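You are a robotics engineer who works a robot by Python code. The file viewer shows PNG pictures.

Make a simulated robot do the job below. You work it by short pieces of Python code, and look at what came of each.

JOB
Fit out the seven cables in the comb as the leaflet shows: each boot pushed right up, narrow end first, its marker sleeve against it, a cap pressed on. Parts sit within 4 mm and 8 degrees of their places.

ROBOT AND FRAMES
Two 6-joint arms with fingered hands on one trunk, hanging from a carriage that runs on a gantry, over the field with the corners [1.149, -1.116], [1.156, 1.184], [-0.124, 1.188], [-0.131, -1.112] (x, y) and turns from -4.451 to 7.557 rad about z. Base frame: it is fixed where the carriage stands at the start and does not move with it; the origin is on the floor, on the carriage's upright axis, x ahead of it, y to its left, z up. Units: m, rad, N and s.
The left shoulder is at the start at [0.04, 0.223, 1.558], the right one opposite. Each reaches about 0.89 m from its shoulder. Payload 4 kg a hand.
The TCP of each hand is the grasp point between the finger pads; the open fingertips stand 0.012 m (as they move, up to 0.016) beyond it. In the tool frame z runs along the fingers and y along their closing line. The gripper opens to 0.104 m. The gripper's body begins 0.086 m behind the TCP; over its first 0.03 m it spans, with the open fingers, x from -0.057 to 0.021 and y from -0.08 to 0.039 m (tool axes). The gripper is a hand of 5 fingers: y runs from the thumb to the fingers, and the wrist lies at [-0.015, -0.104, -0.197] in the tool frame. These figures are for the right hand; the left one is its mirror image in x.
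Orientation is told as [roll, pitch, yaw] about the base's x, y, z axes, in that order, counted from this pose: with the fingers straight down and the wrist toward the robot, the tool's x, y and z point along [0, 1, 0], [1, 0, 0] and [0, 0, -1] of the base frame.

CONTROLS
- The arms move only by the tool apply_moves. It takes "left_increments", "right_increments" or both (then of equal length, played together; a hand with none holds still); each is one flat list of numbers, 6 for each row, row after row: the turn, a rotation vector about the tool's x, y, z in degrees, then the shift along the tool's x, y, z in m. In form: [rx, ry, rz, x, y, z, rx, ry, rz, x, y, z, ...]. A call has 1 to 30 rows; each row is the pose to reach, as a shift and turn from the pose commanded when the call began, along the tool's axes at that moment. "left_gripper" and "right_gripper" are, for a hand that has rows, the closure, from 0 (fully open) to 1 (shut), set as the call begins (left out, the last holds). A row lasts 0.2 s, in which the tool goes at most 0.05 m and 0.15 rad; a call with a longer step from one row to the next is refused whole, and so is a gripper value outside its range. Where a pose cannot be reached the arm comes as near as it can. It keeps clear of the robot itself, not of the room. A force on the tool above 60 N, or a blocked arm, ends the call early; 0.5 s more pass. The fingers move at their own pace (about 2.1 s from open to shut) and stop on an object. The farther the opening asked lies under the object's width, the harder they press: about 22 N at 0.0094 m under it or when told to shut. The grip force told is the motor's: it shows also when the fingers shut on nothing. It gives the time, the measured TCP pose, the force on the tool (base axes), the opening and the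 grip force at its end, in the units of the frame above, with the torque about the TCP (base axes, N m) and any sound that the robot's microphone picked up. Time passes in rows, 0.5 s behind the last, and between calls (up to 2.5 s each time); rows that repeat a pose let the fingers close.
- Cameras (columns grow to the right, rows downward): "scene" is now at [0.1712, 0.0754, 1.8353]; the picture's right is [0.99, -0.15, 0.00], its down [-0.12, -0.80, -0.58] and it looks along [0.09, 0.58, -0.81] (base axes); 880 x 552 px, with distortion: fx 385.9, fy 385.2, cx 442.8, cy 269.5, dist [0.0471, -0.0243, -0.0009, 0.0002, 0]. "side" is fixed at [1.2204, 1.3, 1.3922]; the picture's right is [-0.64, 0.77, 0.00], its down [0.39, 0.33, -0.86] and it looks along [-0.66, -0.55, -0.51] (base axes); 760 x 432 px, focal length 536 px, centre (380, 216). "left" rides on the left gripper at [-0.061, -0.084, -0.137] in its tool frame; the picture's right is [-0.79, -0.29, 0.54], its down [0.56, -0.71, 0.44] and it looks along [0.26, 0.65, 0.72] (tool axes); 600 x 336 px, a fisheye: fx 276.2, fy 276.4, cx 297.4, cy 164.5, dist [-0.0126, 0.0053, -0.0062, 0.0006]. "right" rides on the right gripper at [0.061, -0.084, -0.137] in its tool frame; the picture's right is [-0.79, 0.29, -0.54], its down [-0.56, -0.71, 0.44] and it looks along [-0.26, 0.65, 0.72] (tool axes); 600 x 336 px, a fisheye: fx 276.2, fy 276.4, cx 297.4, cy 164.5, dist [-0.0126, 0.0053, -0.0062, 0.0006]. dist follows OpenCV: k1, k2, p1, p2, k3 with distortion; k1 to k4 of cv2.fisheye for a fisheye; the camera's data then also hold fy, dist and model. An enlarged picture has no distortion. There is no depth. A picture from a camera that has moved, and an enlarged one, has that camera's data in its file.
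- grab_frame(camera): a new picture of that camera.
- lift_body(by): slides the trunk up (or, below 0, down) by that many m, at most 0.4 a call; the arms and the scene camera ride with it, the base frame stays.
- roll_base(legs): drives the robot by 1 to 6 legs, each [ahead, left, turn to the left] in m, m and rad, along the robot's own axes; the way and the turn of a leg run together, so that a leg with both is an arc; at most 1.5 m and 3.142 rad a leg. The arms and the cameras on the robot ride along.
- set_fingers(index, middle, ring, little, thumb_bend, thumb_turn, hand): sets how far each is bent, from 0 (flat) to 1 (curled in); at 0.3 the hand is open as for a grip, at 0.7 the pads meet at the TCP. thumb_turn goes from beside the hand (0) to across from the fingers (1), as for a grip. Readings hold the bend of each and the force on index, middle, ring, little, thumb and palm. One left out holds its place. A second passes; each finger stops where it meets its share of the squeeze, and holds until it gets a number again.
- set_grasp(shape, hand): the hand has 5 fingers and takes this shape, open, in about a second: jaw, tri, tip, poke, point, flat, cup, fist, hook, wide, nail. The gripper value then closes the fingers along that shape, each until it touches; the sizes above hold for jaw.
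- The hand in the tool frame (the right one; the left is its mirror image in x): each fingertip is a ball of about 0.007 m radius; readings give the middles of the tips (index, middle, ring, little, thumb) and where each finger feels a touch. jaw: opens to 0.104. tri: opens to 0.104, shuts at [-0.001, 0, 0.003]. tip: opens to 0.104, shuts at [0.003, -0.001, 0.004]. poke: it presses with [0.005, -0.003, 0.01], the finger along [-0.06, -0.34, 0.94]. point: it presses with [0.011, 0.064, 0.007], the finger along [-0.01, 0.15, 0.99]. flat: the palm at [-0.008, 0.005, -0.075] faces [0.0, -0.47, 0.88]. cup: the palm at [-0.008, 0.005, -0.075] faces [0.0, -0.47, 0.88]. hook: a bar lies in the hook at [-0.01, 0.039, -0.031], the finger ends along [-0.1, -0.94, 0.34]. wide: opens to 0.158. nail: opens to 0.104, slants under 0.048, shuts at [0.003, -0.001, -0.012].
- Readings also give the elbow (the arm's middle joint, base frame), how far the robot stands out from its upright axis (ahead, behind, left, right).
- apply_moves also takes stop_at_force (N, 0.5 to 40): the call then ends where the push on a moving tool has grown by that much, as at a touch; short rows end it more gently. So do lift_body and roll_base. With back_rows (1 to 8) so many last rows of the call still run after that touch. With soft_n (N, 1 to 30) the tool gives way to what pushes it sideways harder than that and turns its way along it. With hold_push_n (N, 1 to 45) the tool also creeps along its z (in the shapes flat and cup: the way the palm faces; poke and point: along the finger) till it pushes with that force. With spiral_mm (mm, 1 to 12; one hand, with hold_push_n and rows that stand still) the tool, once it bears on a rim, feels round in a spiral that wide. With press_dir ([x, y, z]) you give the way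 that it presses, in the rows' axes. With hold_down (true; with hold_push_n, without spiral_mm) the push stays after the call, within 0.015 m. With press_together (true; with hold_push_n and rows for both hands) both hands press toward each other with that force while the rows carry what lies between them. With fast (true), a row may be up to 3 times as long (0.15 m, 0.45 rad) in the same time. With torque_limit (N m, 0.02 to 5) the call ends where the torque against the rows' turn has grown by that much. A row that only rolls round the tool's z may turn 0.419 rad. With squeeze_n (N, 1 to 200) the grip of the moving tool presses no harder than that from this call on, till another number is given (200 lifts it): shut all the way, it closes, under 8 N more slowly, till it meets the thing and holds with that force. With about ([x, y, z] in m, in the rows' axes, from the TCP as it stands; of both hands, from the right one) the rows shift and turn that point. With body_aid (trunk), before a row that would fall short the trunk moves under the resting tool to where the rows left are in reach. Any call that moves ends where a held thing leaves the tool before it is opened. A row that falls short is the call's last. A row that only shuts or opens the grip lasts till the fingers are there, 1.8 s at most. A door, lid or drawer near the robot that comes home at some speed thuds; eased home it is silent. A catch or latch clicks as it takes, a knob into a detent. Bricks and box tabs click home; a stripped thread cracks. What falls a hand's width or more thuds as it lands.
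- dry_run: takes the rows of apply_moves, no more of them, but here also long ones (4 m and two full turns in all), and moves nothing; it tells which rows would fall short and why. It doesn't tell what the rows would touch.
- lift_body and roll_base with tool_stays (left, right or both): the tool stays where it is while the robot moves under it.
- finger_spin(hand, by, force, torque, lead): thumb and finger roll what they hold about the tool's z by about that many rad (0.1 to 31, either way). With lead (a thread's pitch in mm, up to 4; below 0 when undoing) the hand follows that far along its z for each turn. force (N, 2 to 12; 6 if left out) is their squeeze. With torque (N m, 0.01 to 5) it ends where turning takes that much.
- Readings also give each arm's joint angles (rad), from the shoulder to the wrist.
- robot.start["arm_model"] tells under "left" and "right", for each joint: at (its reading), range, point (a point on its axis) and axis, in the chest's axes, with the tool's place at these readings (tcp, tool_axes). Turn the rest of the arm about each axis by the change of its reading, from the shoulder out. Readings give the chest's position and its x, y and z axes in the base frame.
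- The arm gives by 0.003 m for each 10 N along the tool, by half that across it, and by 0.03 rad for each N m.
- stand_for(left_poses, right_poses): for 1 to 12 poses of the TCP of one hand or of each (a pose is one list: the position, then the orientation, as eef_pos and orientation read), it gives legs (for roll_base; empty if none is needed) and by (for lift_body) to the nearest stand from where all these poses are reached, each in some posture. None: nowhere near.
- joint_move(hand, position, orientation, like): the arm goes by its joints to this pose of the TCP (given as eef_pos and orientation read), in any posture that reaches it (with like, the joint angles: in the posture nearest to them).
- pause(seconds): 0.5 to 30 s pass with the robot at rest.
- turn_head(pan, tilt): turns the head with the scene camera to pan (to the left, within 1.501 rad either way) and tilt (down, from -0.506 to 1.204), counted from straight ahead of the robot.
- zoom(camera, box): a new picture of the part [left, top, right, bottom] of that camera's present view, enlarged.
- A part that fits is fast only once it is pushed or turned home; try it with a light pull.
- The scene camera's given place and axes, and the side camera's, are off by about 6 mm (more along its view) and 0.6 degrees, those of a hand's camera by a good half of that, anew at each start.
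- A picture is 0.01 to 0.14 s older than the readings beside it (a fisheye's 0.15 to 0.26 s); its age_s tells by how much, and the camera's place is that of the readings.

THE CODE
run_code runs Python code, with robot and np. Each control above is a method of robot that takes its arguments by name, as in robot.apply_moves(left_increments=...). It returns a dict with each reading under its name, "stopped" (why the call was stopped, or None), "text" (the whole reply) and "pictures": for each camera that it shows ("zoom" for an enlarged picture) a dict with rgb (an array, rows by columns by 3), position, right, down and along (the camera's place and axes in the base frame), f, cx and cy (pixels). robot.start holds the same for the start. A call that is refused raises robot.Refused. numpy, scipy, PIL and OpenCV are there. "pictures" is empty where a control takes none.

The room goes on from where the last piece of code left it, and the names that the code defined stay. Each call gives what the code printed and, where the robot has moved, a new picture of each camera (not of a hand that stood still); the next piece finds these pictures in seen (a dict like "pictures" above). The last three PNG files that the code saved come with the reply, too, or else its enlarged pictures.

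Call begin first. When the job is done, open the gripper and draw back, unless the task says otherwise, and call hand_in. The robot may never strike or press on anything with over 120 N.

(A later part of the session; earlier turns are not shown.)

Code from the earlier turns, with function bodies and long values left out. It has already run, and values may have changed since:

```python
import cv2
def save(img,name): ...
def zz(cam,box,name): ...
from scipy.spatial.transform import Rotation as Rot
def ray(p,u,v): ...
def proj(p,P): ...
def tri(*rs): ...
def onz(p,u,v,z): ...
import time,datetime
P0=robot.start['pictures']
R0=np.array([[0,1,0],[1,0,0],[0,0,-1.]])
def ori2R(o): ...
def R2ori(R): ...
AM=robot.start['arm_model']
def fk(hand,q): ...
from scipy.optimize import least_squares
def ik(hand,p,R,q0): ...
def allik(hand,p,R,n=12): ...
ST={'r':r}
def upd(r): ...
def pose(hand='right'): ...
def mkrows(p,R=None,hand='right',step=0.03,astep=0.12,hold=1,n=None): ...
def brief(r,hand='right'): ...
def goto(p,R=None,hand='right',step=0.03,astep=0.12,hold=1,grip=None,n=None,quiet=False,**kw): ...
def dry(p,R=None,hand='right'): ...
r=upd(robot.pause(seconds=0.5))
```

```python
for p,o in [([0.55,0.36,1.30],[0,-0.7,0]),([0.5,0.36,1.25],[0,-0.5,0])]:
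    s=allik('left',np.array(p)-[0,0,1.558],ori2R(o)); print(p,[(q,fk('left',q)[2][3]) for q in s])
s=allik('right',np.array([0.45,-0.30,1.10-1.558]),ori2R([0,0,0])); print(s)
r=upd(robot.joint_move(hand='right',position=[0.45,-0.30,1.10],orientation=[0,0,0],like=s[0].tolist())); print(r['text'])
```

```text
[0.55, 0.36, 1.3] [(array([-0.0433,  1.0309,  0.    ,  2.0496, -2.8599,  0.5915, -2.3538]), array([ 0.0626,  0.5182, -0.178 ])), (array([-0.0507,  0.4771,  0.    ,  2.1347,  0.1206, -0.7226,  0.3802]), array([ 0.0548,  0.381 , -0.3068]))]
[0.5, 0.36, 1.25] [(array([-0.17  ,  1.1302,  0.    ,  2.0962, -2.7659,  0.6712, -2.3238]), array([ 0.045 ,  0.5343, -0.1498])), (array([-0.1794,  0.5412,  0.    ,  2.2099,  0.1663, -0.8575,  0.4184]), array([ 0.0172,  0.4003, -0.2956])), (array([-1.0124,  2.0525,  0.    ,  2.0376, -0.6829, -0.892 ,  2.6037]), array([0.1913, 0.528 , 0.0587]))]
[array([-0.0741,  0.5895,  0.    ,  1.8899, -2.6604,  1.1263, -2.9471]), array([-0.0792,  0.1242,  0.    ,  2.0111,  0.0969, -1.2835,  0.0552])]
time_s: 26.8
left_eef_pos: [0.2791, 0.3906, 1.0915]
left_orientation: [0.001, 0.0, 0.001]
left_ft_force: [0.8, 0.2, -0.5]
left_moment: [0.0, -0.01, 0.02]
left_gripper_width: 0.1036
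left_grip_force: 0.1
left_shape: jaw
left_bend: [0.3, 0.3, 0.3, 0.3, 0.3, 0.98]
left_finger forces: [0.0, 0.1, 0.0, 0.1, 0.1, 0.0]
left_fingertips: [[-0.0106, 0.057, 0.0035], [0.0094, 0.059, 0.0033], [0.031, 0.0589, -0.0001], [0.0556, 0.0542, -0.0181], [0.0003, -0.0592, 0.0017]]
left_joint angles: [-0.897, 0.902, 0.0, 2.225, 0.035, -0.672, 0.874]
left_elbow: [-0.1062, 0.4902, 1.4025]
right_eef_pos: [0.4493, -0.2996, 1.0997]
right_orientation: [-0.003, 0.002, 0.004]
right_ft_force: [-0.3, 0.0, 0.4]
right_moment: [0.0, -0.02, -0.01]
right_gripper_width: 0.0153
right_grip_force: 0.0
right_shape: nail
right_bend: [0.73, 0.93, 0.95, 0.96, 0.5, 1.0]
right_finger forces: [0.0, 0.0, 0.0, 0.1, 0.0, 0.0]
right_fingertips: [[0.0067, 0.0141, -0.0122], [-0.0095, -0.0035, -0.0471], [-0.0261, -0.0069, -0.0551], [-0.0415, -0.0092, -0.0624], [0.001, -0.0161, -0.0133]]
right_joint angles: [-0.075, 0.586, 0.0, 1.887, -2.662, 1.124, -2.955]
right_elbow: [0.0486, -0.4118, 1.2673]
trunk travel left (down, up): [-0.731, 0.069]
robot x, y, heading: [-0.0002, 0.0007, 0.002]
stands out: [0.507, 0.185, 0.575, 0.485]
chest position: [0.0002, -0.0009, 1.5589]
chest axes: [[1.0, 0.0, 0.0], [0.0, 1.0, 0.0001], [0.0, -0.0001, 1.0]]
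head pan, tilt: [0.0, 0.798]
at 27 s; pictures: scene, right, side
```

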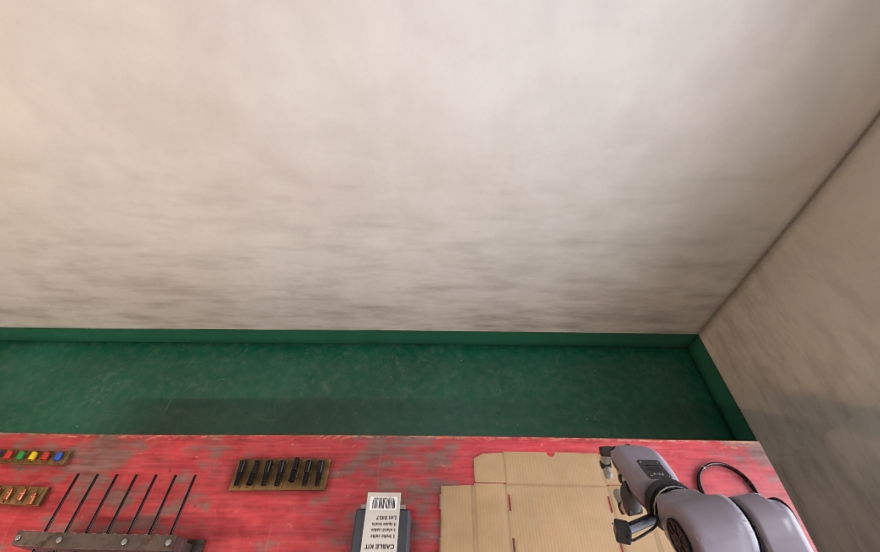

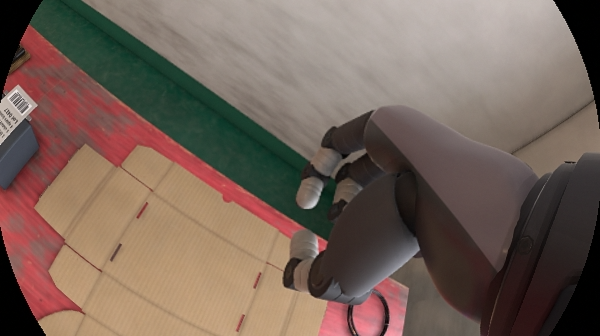

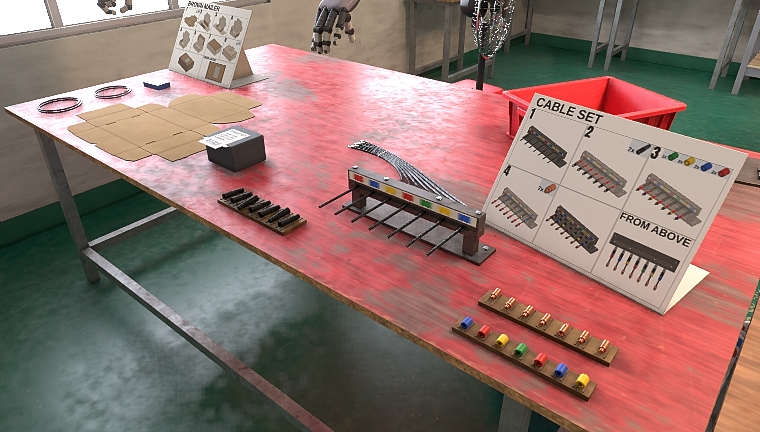

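```python
try:
    r=upd(robot.joint_move(hand='right',position=[0.45,-0.30,1.10],orientation=[0,0,0],like=s[1].tolist())); print(r['right_joint angles']); brief(r)
except robot.Refused as e: print(e)
try:
    r=upd(robot.joint_move(hand='left',position=[0.55,0.36,1.30],orientation=[0,-0.7,0],like=[-0.05,0.477,0,2.13,0.12,-0.72,0.38])); print(r['left_joint angles']); brief(r,'left')
except robot.Refused as e: print(e)
print(r['text'])
```

```text
[-0.079, 0.124, 0.0, 2.007, 0.099, -1.285, 0.056]
t 31.4 p [0.4513, -0.2993, 1.0995] o [0.005, 0.003, 0.001] F [-0.1, -0.7, -0.2] w 0.0153 g 0.1 ff [0.0, 0.1, 0.0, 0.0, 0.0, 0.0] stop None
[-1.002, 2.175, 0.0, 1.962, -0.733, -1.04, 2.77]
t 34.3 p [0.5498, 0.359, 1.2999] o [-0.002, -0.703, 0.003] F [-0.3, -0.1, -0.3] w 0.1035 g 0.2 ff [0.0, 0.0, 0.1, 0.0, 0.0, 0.0] stop None
time_s: 34.3
left_eef_pos: [0.5498, 0.359, 1.2999]
left_orientation: [-0.002, -0.703, 0.003]
left_ft_force: [-0.3, -0.1, -0.3]
left_moment: [0.0, 0.02, 0.03]
left_gripper_width: 0.1035
left_grip_force: 0.2
left_shape: jaw
left_bend: [0.3, 0.3, 0.3, 0.3, 0.3, 0.98]
left_finger forces: [0.0, 0.0, 0.1, 0.0, 0.0, 0.0]
left_fingertips: [[-0.0106, 0.057, 0.0035], [0.0094, 0.059, 0.0033], [0.031, 0.0589, -0.0001], [0.0556, 0.0542, -0.0181], [0.0003, -0.0592, 0.0017]]
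left_joint angles: [-1.002, 2.175, 0.0, 1.962, -0.733, -1.04, 2.77]
left_elbow: [0.221, 0.5074, 1.6382]
right_eef_pos: [0.4514, -0.2993, 1.0996]
right_orientation: [0.003, 0.003, 0.003]
right_ft_force: [-0.6, -0.2, 0.6]
right_moment: [0.04, 0.02, -0.05]
right_gripper_width: 0.0153
right_grip_force: 0.1
right_shape: nail
right_bend: [0.73, 0.93, 0.95, 0.96, 0.5, 1.0]
right_finger forces: [0.1, 0.0, 0.0, 0.0, 0.0, 0.0]
right_fingertips: [[0.0067, 0.0141, -0.0122], [-0.0095, -0.0035, -0.0471], [-0.0261, -0.0069, -0.0551], [-0.0415, -0.0092, -0.0624], [0.001, -0.0161, -0.0133]]
right_joint angles: [-0.077, 0.124, 0.0, 2.009, 0.099, -1.286, 0.054]
right_elbow: [0.0432, -0.2676, 1.2152]
trunk travel left (down, up): [-0.731, 0.069]
robot x, y, heading: [-0.0002, 0.0007, 0.002]
stands out: [0.607, 0.094, 0.584, 0.362]
chest position: [0.0002, -0.001, 1.5585]
chest axes: [[1.0, 0.0, 0.0], [0.0, 1.0, 0.0], [0.0, 0.0, 1.0]]
head pan, tilt: [0.0, 0.798]
at 34 s; pictures: scene, left, side
```

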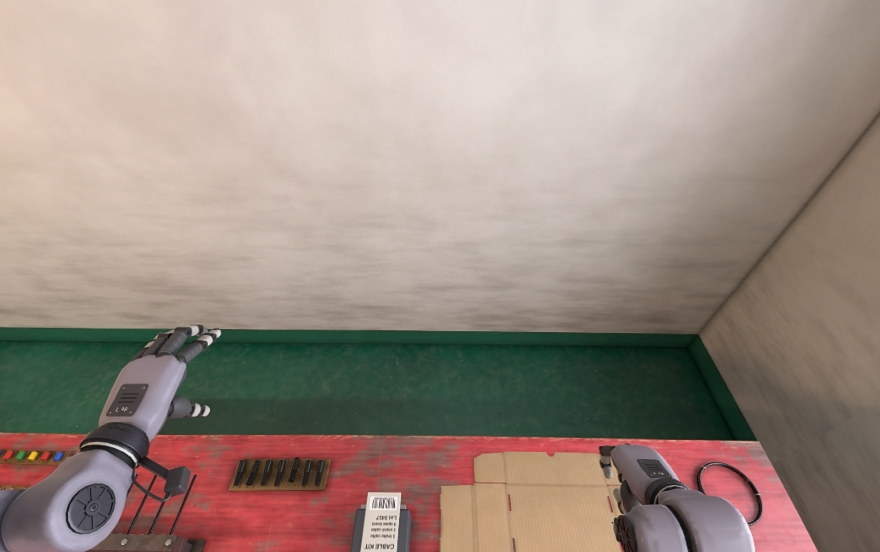

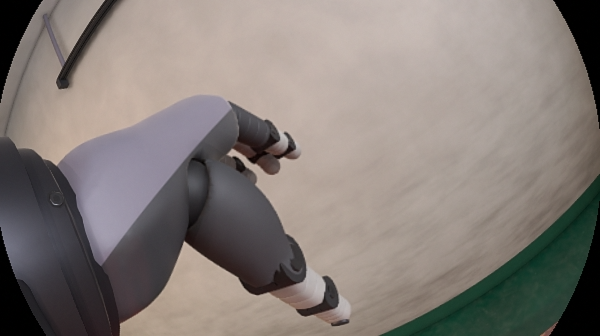

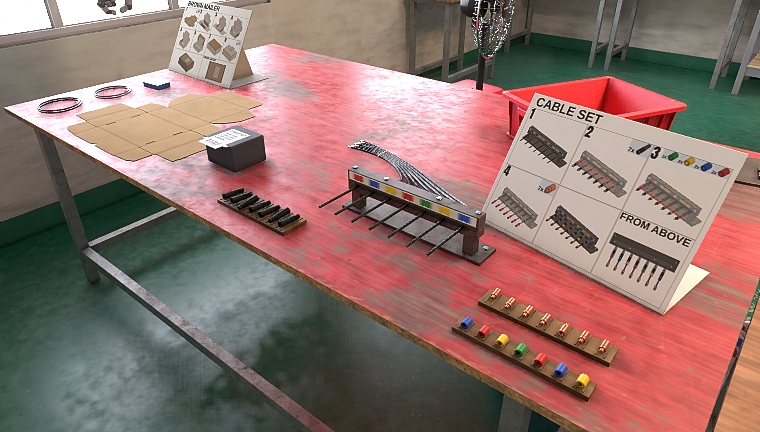

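```python
def base():
    return np.array(ST['r']['robot x, y, heading'],float)
def drive(x,y,h=None,**kw):
    bx,by,bh=base(); d=np.array([x-bx,y-by]); c,s=np.cos(bh),np.sin(bh)
    legs=[]
    if np.linalg.norm(d)>0.004: legs.append([c*d[0]+s*d[1],-s*d[0]+c*d[1],0])
    if h is not None and abs(h-bh)>0.01:
        dh=h-bh; n=int(np.ceil(abs(dh)/3.1)); legs+=[[0,0,dh/n]]*n
    if not legs: return ST['r']
    r=upd(robot.roll_base(legs=[[float(a) for a in l] for l in legs],**kw)); print('base',r['robot x, y, heading'],'stop',r['stopped']); return r
r=drive(0.27,0.08,np.pi/2)
r=upd(robot.turn_head(pan=-0.5,tilt=1.2))
print(r['text'])
```

```text
base [0.2736, 0.0784, 1.557] stop None
time_s: 41.2
left_eef_pos: [-0.08, 0.6361, 1.3003]
left_orientation: [0.0, -0.702, 1.558]
left_ft_force: [-0.5, -0.1, 0.6]
left_moment: [-0.03, -0.02, 0.02]
left_gripper_width: 0.1035
left_grip_force: 0.1
left_shape: jaw
left_bend: [0.3, 0.3, 0.3, 0.3, 0.3, 0.98]
left_finger forces: [0.0, 0.1, 0.0, 0.1, 0.1, 0.0]
left_fingertips: [[-0.0106, 0.057, 0.0035], [0.0094, 0.059, 0.0033], [0.031, 0.0589, -0.0001], [0.0556, 0.0542, -0.0181], [0.0003, -0.0592, 0.0017]]
left_joint angles: [-1.0, 2.171, 0.0, 1.963, -0.733, -1.038, 2.766]
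left_elbow: [-0.2327, 0.3049, 1.6382]
right_eef_pos: [0.5785, 0.5233, 1.1003]
right_orientation: [0.001, 0.005, 1.556]
right_ft_force: [-0.4, 0.3, 0.2]
right_moment: [0.02, 0.01, -0.01]
right_gripper_width: 0.0153
right_grip_force: 0.1
right_shape: nail
right_bend: [0.73, 0.93, 0.95, 0.96, 0.5, 1.0]
right_finger forces: [0.0, 0.0, 0.1, 0.0, 0.0, 0.0]
right_fingertips: [[0.0067, 0.0141, -0.0122], [-0.0095, -0.0035, -0.0471], [-0.0261, -0.0069, -0.0551], [-0.0415, -0.0092, -0.0624], [0.001, -0.0161, -0.0133]]
right_joint angles: [-0.077, 0.124, 0.0, 2.009, 0.099, -1.286, 0.054]
right_elbow: [0.5352, 0.1167, 1.2162]
trunk travel left (down, up): [-0.732, 0.068]
robot x, y, heading: [0.2736, 0.0784, 1.555]
stands out: [0.607, 0.094, 0.585, 0.362]
chest position: [0.2708, 0.0784, 1.5582]
chest axes: [[0.017, 0.9999, 0.0], [-0.9999, 0.017, 0.0], [0.0, 0.0, 1.0]]
head pan, tilt: [-0.499, 1.201]
at 41 s; pictures: scene, right, left, side
```

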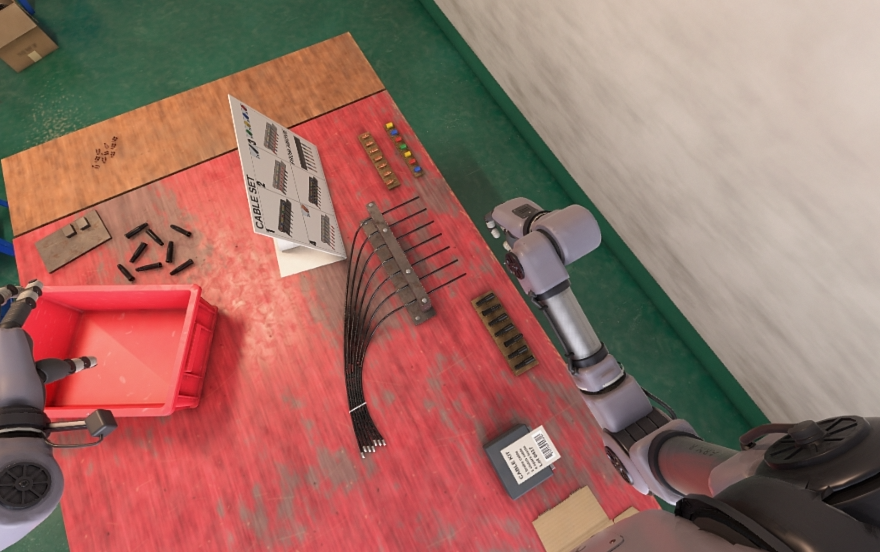

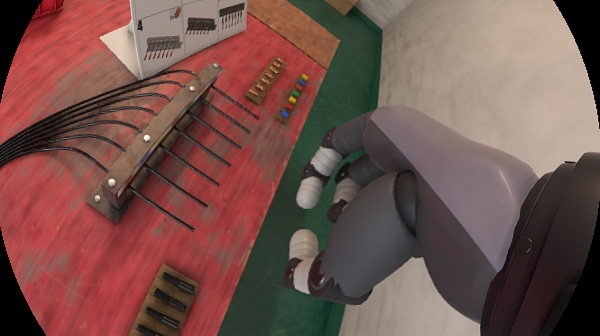

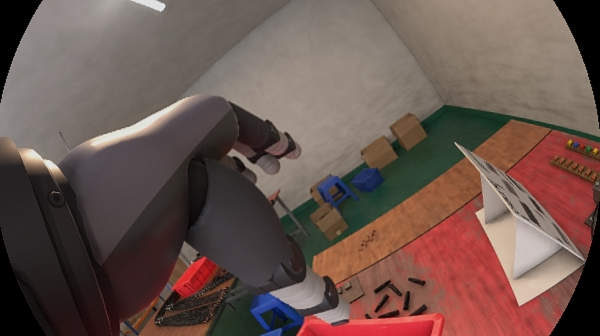

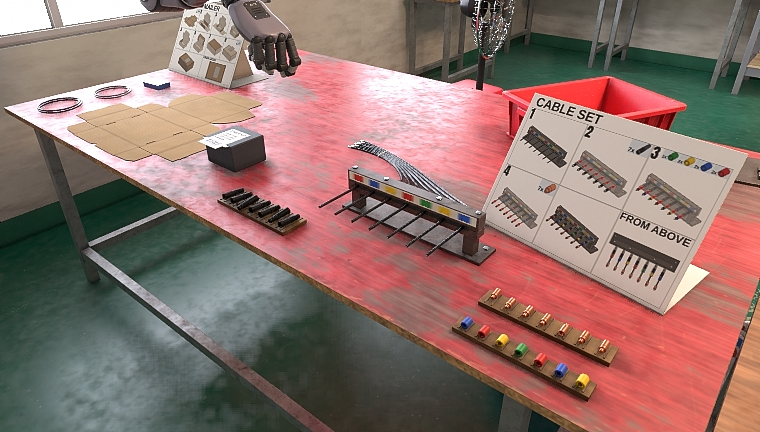

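```python
r=upd(robot.set_grasp(shape='tri',hand='right'))
r=upd(robot.lift_body(by=-0.15)); brief(r)
RN=ori2R([0,0,np.pi/2])
r=goto([0.60,0.58,0.90],RN,grip=0.75,hold=3)
t=time.time()
p=robot.grab_frame(camera='right')['pictures']['right']; print(time.time()-t)
print(proj(p,[0.5408,0.5769,0.8287]))
u,v=proj(p,[0.5408,0.5769,0.8287])
t=time.time()
q=zz('right',[u-50,v-28,u+50,v+28],'a.png'); print(time.time()-t, {a:b for a,b in q.items() if a!='rgb'},q['rgb'].shape)
q=zz('right',[u-50,v-50,u+50,v+50],'b.png'); print(time.time()-t, {a:b for a,b in q.items() if a!='rgb'},q['rgb'].shape)
```

```text
t 44.5 p [0.5788, 0.5243, 0.9502] o [0.001, 0.005, 1.556] F [0.2, -0.3, 0.0] w 0.0969 g 0.0 ff [0.0, 0.0, 0.0, 0.0, 0.0, 0.0] stop None
t 46.2 p [0.6002, 0.5796, 0.9005] o [-0.001, -0.003, 1.568] F [-0.17, 0.16, -0.04] w 0.0287 g 1.3 ff [0.0, 0.1, 0.0, 0.0, 0.0, 0.0] stop None
0.9496705532073975
[186.8127 209.0516]
1.094149112701416 {'position': array([0.5376, 0.4954, 1.0367]), 'right': array([0.7896, 0.2872, 0.5424]), 'down': array([ 0.5568, -0.7067, -0.4365]), 'along': array([ 0.258 ,  0.6466, -0.7179]), 'f': 1313.9, 'cx': 893.5, 'cy': 57.7, 'age_s': 0.213} (600, 600, 3)
2.2527315616607666 {'position': array([0.5376, 0.4954, 1.0367]), 'right': array([0.7896, 0.2872, 0.5424]), 'down': array([ 0.5568, -0.7067, -0.4365]), 'along': array([ 0.258 ,  0.6466, -0.7179]), 'f': 1272.5, 'cx': 883.7, 'cy': 53.7, 'age_s': 0.213} (600, 600, 3)
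at 46 s; pictures: scene, right, left, side, a.png, b.png
```

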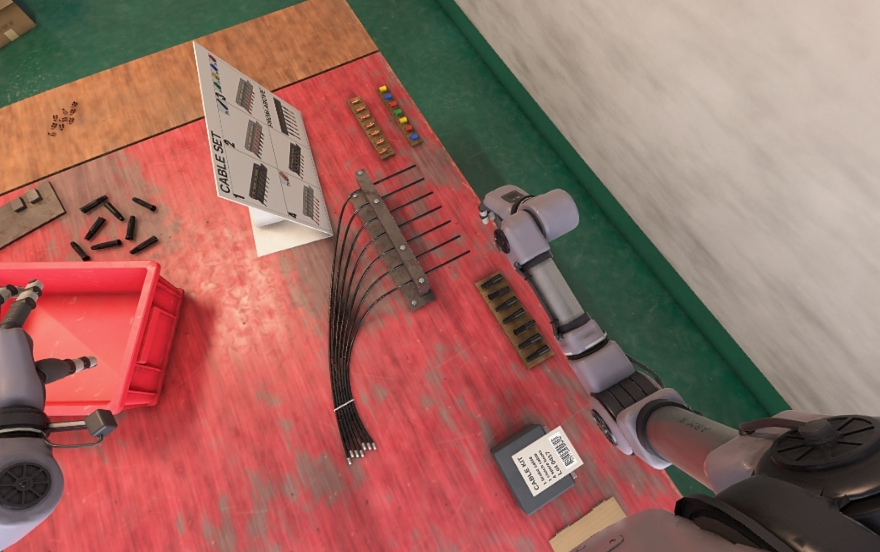

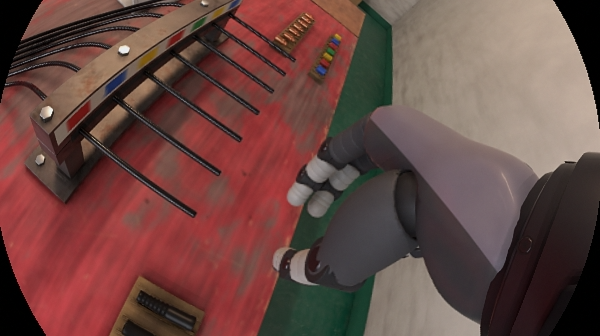

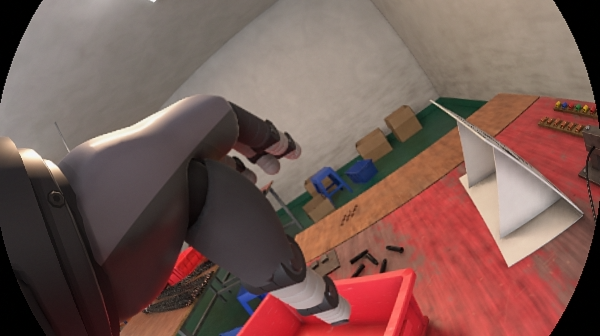

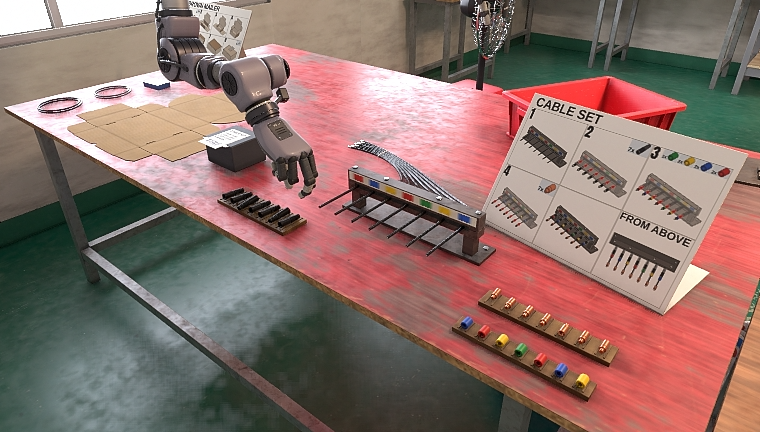

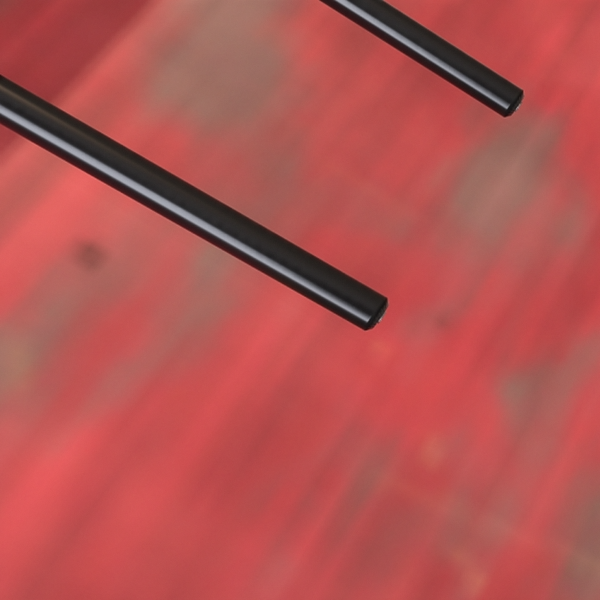

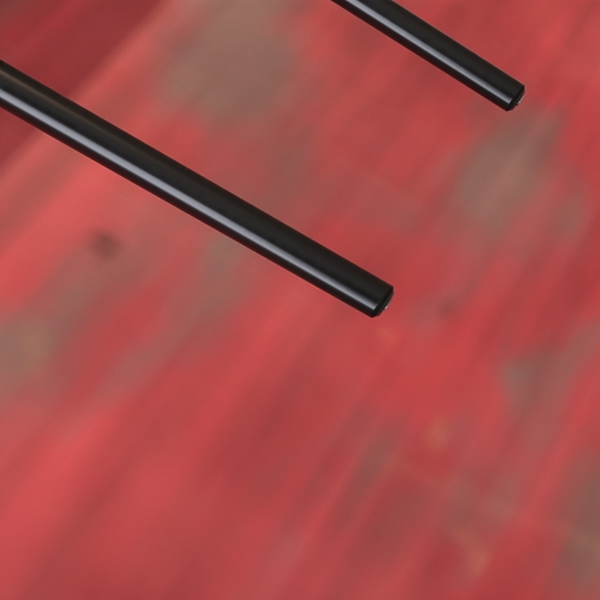

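```python
import pickle
CY0=0.5769+0.0462*np.arange(7)
def boxfor(p,pts,pad=14,W=600,H=336,minw=100):
    uv=np.array([proj(p,P) for P in pts]); lo=uv.min(0)-pad; hi=uv.max(0)+pad
    c=(lo+hi)/2; h=np.maximum((hi-lo)/2,minw/2); lo=c-h; hi=c+h
    return [float(max(0,lo[0])),float(max(0,lo[1])),float(min(W,hi[0])),float(min(H,hi[1]))]
def zoom(cam,box): return robot.zoom(camera=cam,box=[float(b) for b in box])['pictures']['zoom']
def campose_tool(p,hand='right'):
    pp,R=pose(hand); Rc=np.array([p['right'],p['down'],p['along']]).T
    return R.T@(np.array(p['position'])-pp), R.T@Rc
CAL=[]
def calview():
    p=robot.grab_frame(camera='right')['pictures']['right']
    z1=zoom('right',boxfor(p,[[0.42,CY0[i],0.85] for i in (0,1,2,3,4)],pad=22))
    z2=zoom('right',boxfor(p,[[x,CY0[i],0.829] for i in (0,1,2,3) for x in (0.5,0.545)],pad=14))
    CAL.append(dict(r={k:v for k,v in ST['r'].items() if k!='pictures'},full=p,z1=z1,z2=z2))
    t,Rc=campose_tool(p); print(t,Rc[:,2],Rc[:,0])
for P,o in [([0.62,0.62,0.90],[0,0,1.571]),([0.66,0.58,0.89],[0,0,1.571]),([0.60,0.66,0.89],[0,0,1.571]),([0.62,0.64,0.90],[0,0,2.0]),([0.58,0.62,0.90],[0.3,0,2.0]),([0.66,0.62,0.90],[0,0.2,1.25])]:
    r=goto(P,ori2R(o),hold=4); calview()
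save(CAL[3]['z1']['rgb'],'a.png');save(CAL[3]['z2']['rgb'],'b.png');save(CAL[5]['z1']['rgb'],'c.png')
```

```text
t 48.2 p [0.618, 0.6208, 0.8994] o [-0.001, -0.003, 1.568] F [-0.23, 0.28, -0.11] w 0.0274 g 0.0 ff [0.0, 0.0, 0.0, 0.0, 0.1, 0.0] stop None
[ 0.0612 -0.0853 -0.1372] [-0.2558  0.646   0.7192] [-0.7887  0.2908 -0.5415]
t 49.4 p [0.6598, 0.5801, 0.8915] o [0.004, 0.006, 1.578] F [0.14, -0.3, -0.01] w 0.0274 g 0.1 ff [0.0, 0.0, 0.0, 0.0, 0.0, 0.1] stop None
[ 0.0604 -0.0852 -0.1354] [-0.2565  0.6468  0.7182] [-0.79    0.2879 -0.5413]
t 51.1 p [0.6011, 0.6598, 0.888] o [-0.001, -0.002, 1.568] F [-0.1, 0.28, -0.19] w 0.0274 g 0.0 ff [0.0, 0.0, 0.1, 0.0, 0.0, 0.0] stop None
[ 0.062  -0.084  -0.1374] [-0.256   0.647   0.7183] [-0.7896  0.2886 -0.5413]
t 52.8 p [0.6197, 0.6394, 0.9003] o [0.0, 0.005, 2.0] F [-0.35, -0.04, 0.2] w 0.0274 g 0.1 ff [0.0, 0.0, 0.0, 0.0, 0.0, 0.0] stop None
[ 0.06   -0.0853 -0.1364] [-0.258   0.648   0.7167] [-0.7891  0.2867 -0.5432]
t 54.3 p [0.5792, 0.6209, 0.9002] o [0.296, -0.004, 1.998] F [-0.28, -0.09, 0.0] w 0.0274 g 0.0 ff [0.0, 0.1, 0.0, 0.0, 0.0, 0.0] stop None
[ 0.0607 -0.0853 -0.1367] [-0.2586  0.6474  0.7169] [-0.7869  0.2894 -0.545 ]
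t 56.6 p [0.6604, 0.6196, 0.8998] o [0.001, 0.202, 1.256] F [0.5, 0.3, -0.2] w 0.0274 g 0.1 ff [0.0, 0.0, 0.0, 0.0, 0.0, 0.0] stop None
[ 0.0601 -0.0839 -0.1352] [-0.2563  0.6478  0.7175] [-0.7893  0.2883 -0.5421]
at 57 s; pictures: scene, right, side, a.png, b.png, c.png
```

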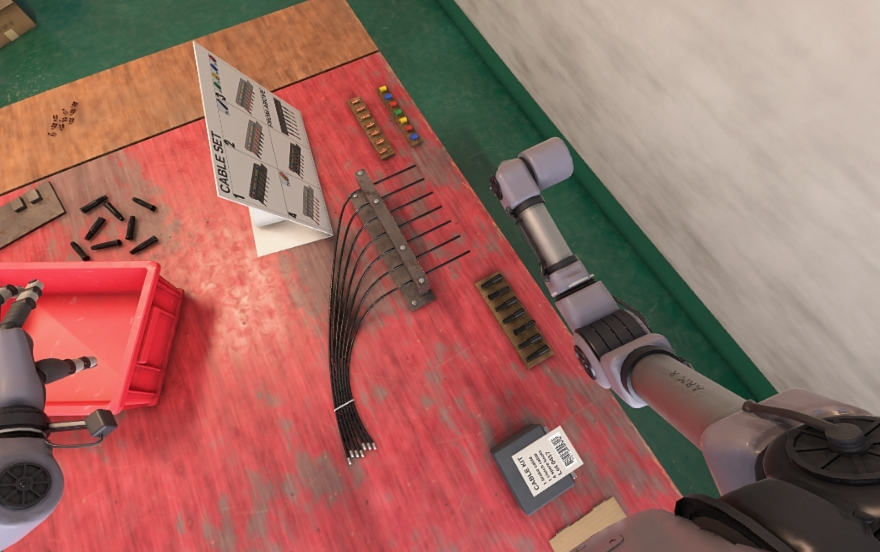

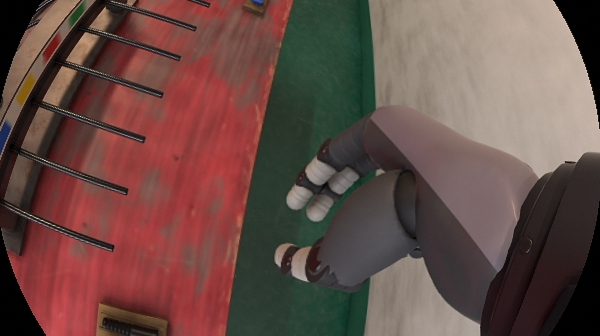

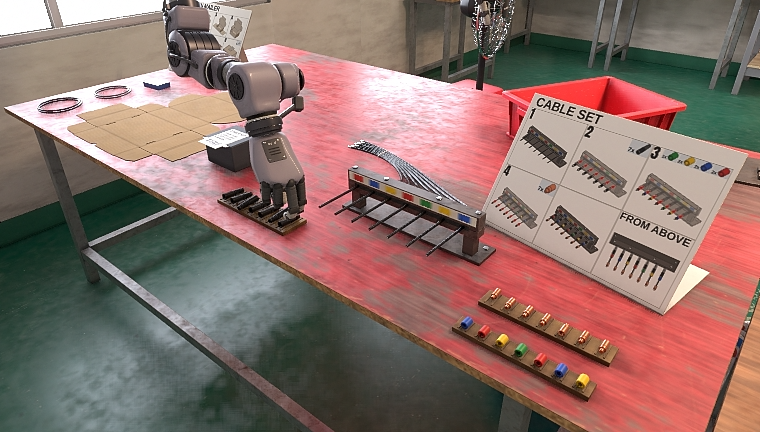

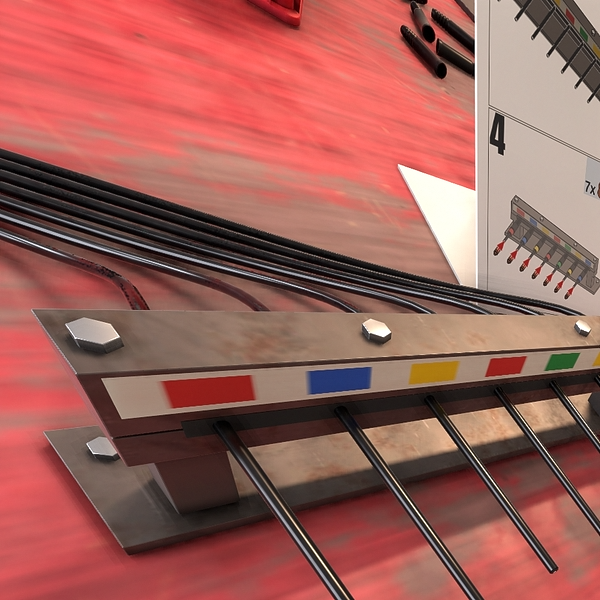

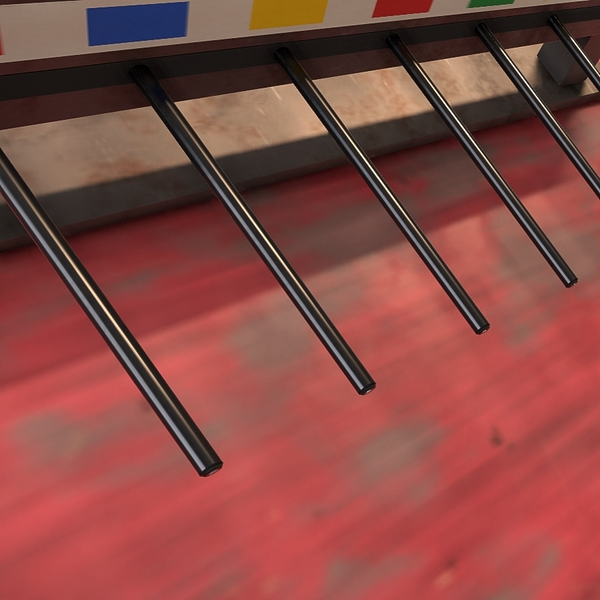

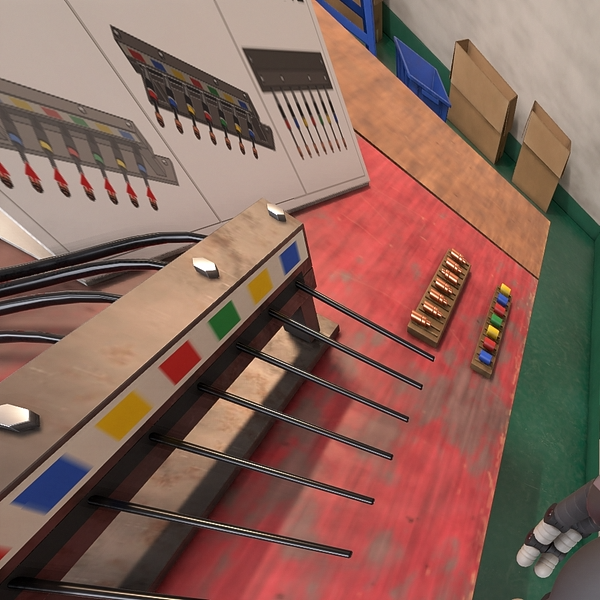

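```python
from scipy.ndimage import map_coordinates, gaussian_filter1d, gaussian_filter
def pin(p,P):
    P=np.atleast_2d(P); d=P-np.array(p['position']); z=d@np.array(p['along'])
    return np.c_[p['cx']+p['f']*(d@np.array(p['right']))/z, p['cy']+p['f']*(d@np.array(p['down']))/z], z
def rays(p,uv):
    uv=np.atleast_2d(uv)
    d=np.outer((uv[:,0]-p['cx'])/p['f'],p['right'])+np.outer((uv[:,1]-p['cy'])/p['f'],p['down'])+np.array(p['along'])
    return d/np.linalg.norm(d,axis=1)[:,None]
def samp(img,uv):
    return np.stack([map_coordinates(img[...,c].astype(float),[uv[...,1],uv[...,0]],order=1,mode='nearest') for c in range(3)],-1)
def cable_edges(p,A,B,rad=0.003,search=0.014,n=12):
    img=p['rgb']; H,W=img.shape[:2]; out=[]
    for t in np.linspace(0,1,n):
        P=A+(B-A)*t; uv,z=pin(p,[P,P+(B-A)*0.01]); c=uv[0]; e=uv[1]-uv[0]; e/=np.linalg.norm(e); nn=np.array([-e[1],e[0]])
        o=np.array(p['position']); nv=np.cross(B-A,P-o); nv/=np.linalg.norm(nv)
        sc=abs((pin(p,P+nv*0.001)[0][0]-c)@nn)/0.001
        w=rad*sc; s=np.arange(-int((search+rad)*sc)-6,int((search+rad)*sc)+7,0.5)
        pts=c+np.outer(s,nn)
        if pts.min()<1 or pts[:,0].max()>W-2 or pts[:,1].max()>H-2: continue
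        col=np.mean([samp(img,pts+e*k) for k in (-2,-1,0,1,2)],0)
        red=np.clip(col[:,0]-col[:,2],0,50); k=int(4*w); cs=np.convolve(red,np.ones(k)/k,'same'); cs[:k]=99;cs[-k:]=99
        i0=np.argmin(cs)
        if cs[i0]>18: continue
        g=gaussian_filter1d(col[:,0],1.5,order=1); ed=[]
        for sg in (-1,1):
            j=int(i0+sg*2*w); m=max(6,int(0.8*w)); lo=max(1,j-m); hi=min(len(s)-1,j+m+1); gg=sg*g[lo:hi]; jj=lo+np.argmax(gg)
            a,b,c2=sg*g[jj-1:jj+2]; off=0.5*(a-c2)/(a-2*b+c2) if (a-2*b+c2)<0 else 0
            ed.append(c+nn*(s[jj]+0.5*np.clip(off,-1,1)))
        out.append(ed)
    return np.array(out)
def cable_tip(p,E):
    mid=E.mean(1); c=mid.mean(0); e=np.linalg.svd(mid-c)[2][0]
    if (mid[-1]-mid[0])@e<0: e=-e
    st=c+e*((mid[-1]-c)@e); w=np.linalg.norm(E[-1,0]-E[-1,1])/2; nn=np.array([-e[1],e[0]])
    s=np.arange(0,w*12,0.5); res=[]
    for off in (-0.6,0.6):
        pts=st+np.outer(s,e)+nn*w*off; col=samp(p['rgb'],pts); red=col[:,0]-col[:,2]
        i=np.argmax(gaussian_filter1d(red,2)>28); g=gaussian_filter1d(col[:,0],1.5,order=1); lo=max(0,i-6); res.append(s[lo+np.argmax(g[lo:i+8])])
    return st+e*np.mean(res)
OBS=[]
for vi,c in enumerate(CAL):
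    p=c['z2']; im=p['rgb'].copy()
    for i in range(5):
        E=cable_edges(p,np.array([0.495,CY0[i],0.829]),np.array([0.528,CY0[i],0.829]))
        if len(E)<6: continue
        T=cable_tip(p,E); OBS.append((vi,i,p,E,T))
        for q in np.r_[E.reshape(-1,2),[T]]: cv2.circle(im,(int(round(q[0])),int(round(q[1]))),1,(0,255,0),-1)
    c['dbg']=im
save(np.vstack([np.hstack([c['dbg'] for c in CAL[:3]]),np.hstack([c['dbg'] for c in CAL[3:6]])]),'a.png')
print([(o[0],o[1],len(o[3])) for o in OBS])
```

```text
[(0, 0, 12), (0, 1, 12), (0, 2, 12), (0, 3, 12), (0, 4, 7), (1, 0, 9), (1, 1, 12), (1, 2, 12), (1, 3, 12), (1, 4, 11), (2, 0, 12), (2, 1, 12), (2, 2, 12), (2, 3, 12), (3, 1, 12), (3, 2, 12), (3, 3, 12), (4, 1, 10), (4, 2, 12), (4, 3, 12), (4, 4, 6), (5, 0, 7), (5, 1, 9), (5, 2, 12), (5, 3, 12)]
at 57 s; pictures: a.png
```

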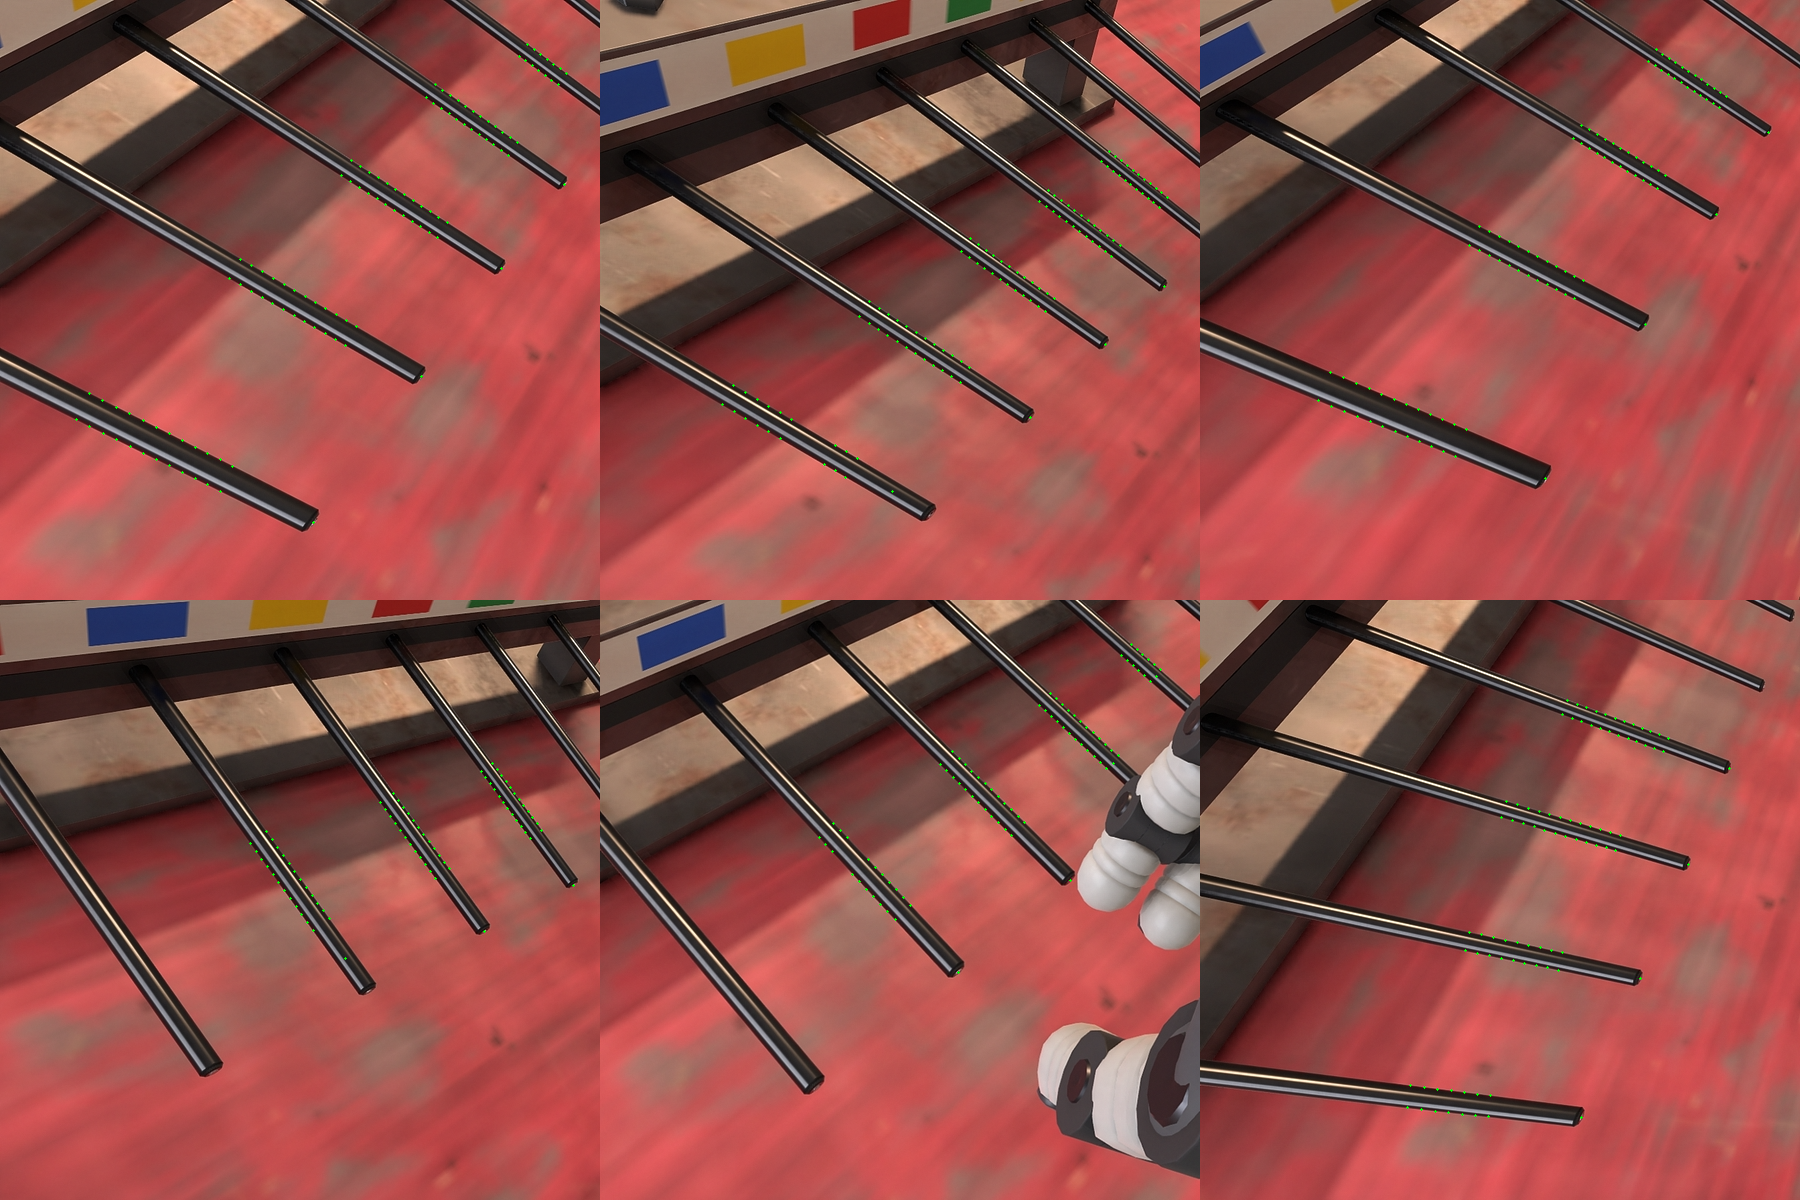

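```python
def corr(p,x):
    q=dict(p); Rc=np.array([p['right'],p['down'],p['along']]).T
    U,_,Vt=np.linalg.svd(Rc); Rc=U@Vt
    q['position']=np.array(p['position'])+Rc@x[:3]; R2=Rc@Rot.from_rotvec(x[3:6]).as_matrix()
    q['right'],q['down'],q['along']=R2.T
    return q
def linedist(o,D,A,e):
    n=np.cross(D,e); n/=np.linalg.norm(n,axis=1)[:,None]
    return n@(A-o)
def along_at(o,d,A,e):
    w=o-A; b=d@e; return ((w@e)-b*(w@d))/(1-b*b)
def resid(x,detail=False):
    out=[];det=[]
    for vi,i,p,E,T in OBS:
        q=corr(p,x[:6]); A=np.array([x[6],x[10+i],x[17+i]]); e=np.array([1,x[7],x[8]]); e/=np.linalg.norm(e)
        o=q['position']; d0=linedist(o,rays(q,E[:,0]),A,e); d1=linedist(o,rays(q,E[:,1]),A,e)
        m=(d0+d1)/2; w=np.abs(d0-d1)/2-x[9]; dT=rays(q,T)[0]; a=along_at(o,dT,A,e)-0.8*x[9]*abs(dT@e)/np.sqrt(1-(dT@e)**2)
        out+= [m/np.sqrt(len(m))*2,w/np.sqrt(len(m)),[a*0.7]]; det.append((vi,i,round(np.median(m)*1e3,2),round(np.median(w)*1e3,2),round(a*1e3,2)))
    out.append(x[:3]*0.02); out.append(x[3:6]*0.01); out.append((x[10:17]-CY0)*1e-3); out.append((x[17:24]-0.829)*1e-3)
    return det if detail else np.concatenate(out)*1e3
x0=np.r_[np.zeros(6),0.545,0,0,0.003,CY0,np.full(7,0.829)]
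s=least_squares(resid,x0,loss='soft_l1',f_scale=0.2,x_scale=0.001); XC=s.x
print(XC[:3]*1e3,np.degrees(XC[3:6]),XC[6:10],XC[10:17],XC[17:24],sep='\n')
for d in resid(XC,True): print(*d)
```

```text
[-4.0232 -2.2068 -3.9742]
[0.102  0.2831 0.4354]
[ 0.5452 -0.0059 -0.0078  0.0029]
[0.5771 0.6229 0.6688 0.7145 0.7589 0.8079 0.8541]
[0.8275 0.8277 0.8276 0.8278 0.829  0.829  0.829 ]
0 0 0.02 0.05 -1.28
0 1 0.03 0.02 -0.93
0 2 0.1 0.0 -0.55
0 3 0.14 -0.0 -0.18
0 4 0.2 -0.03 -1.17
1 0 -0.04 0.01 -12.27
1 1 -0.09 -0.01 0.0
1 2 0.01 0.01 0.39
1 3 0.01 0.02 0.8
1 4 -0.1 0.01 0.18
2 0 0.05 0.05 -0.28
2 1 -0.02 0.01 0.13
2 2 -0.08 -0.01 0.67
2 3 -0.08 -0.03 0.95
3 1 -0.04 -0.01 -10.78
3 2 -0.06 -0.03 2.4
3 3 -0.07 0.01 2.89
4 1 0.16 0.01 0.67
4 2 0.07 -0.0 1.04
4 3 -0.03 0.0 -20.99
4 4 -0.07 0.0 -38.15
5 0 -0.02 0.03 -0.45
5 1 -0.03 0.0 -0.08
5 2 -0.04 0.0 0.32
5 3 0.04 -0.02 0.7
at 57 s; pictures: none, as the robot has not moved
```

```python
r=goto([0.62,0.62,0.90],RN,hold=4)
for k in range(8):
    d=[0,0,0,0.01*(1 if k<4 else -1),0,0]
    r=upd(robot.apply_moves(right_increments=d*5))
    p=robot.grab_frame(camera='right')['pictures']['right']
    print(r['right_eef_pos'],r['right_orientation'],p['position'],p['along'],p['right'], r['right_joint angles'])
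```

```text
t 58.3 p [0.6207, 0.6206, 0.8994] o [0.004, 0.004, 1.568] F [-0.14, 0.02, 0.23] w 0.0274 g 0.1 ff [0.0, 0.0, 0.0, 0.0, 0.1, 0.0] stop None
[0.6102, 0.6202, 0.9] [0.004, 0.004, 1.568] [0.5495 0.5362 1.0365] [ 0.2551  0.6439 -0.7213] [0.7915 0.2895 0.5383] [0.192, 0.162, 0.0, 1.532, 0.18, -1.082, -0.023]
[0.6007, 0.6198, 0.9006] [0.004, 0.004, 1.568] [0.5391 0.5359 1.0365] [ 0.2545  0.6439 -0.7216] [0.7907 0.291  0.5385] [0.19, 0.136, 0.0, 1.538, 0.154, -1.086, -0.021]
[0.5902, 0.6201, 0.9006] [0.003, 0.004, 1.568] [0.5293 0.5363 1.0356] [ 0.2551  0.6444 -0.7209] [0.7922 0.2882 0.538 ] [0.188, 0.11, 0.0, 1.545, 0.126, -1.091, -0.019]
[0.5797, 0.6206, 0.8995] [0.004, 0.004, 1.568] [0.5196 0.5357 1.0372] [ 0.2552  0.645  -0.7204] [0.7917 0.2883 0.5386] [0.187, 0.086, 0.0, 1.548, 0.099, -1.094, -0.017]
[0.5893, 0.6203, 0.9009] [0.004, 0.004, 1.568] [0.53   0.5346 1.0363] [ 0.2549  0.6445 -0.7209] [0.7912 0.2894 0.5386] [0.188, 0.112, 0.0, 1.545, 0.127, -1.091, -0.019]
[0.6004, 0.6208, 0.8996] [0.004, 0.004, 1.568] [0.5395 0.5362 1.037 ] [ 0.2544  0.6434 -0.7221] [0.7932 0.2883 0.5364] [0.19, 0.136, 0.0, 1.538, 0.154, -1.086, -0.021]
[0.6107, 0.6203, 0.8991] [0.004, 0.004, 1.568] [0.5498 0.5361 1.0374] [ 0.2555  0.6438 -0.7213] [0.7922 0.2881 0.5379] [0.192, 0.162, 0.0, 1.531, 0.18, -1.08, -0.023]
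[0.6201, 0.6203, 0.9] [0.004, 0.004, 1.568] [0.5589 0.5367 1.0367] [ 0.2564  0.6443 -0.7205] [0.7911 0.2884 0.5394] [0.192, 0.187, 0.0, 1.527, 0.206, -1.079, -0.026]
at 67 s; pictures: scene, right, side
```

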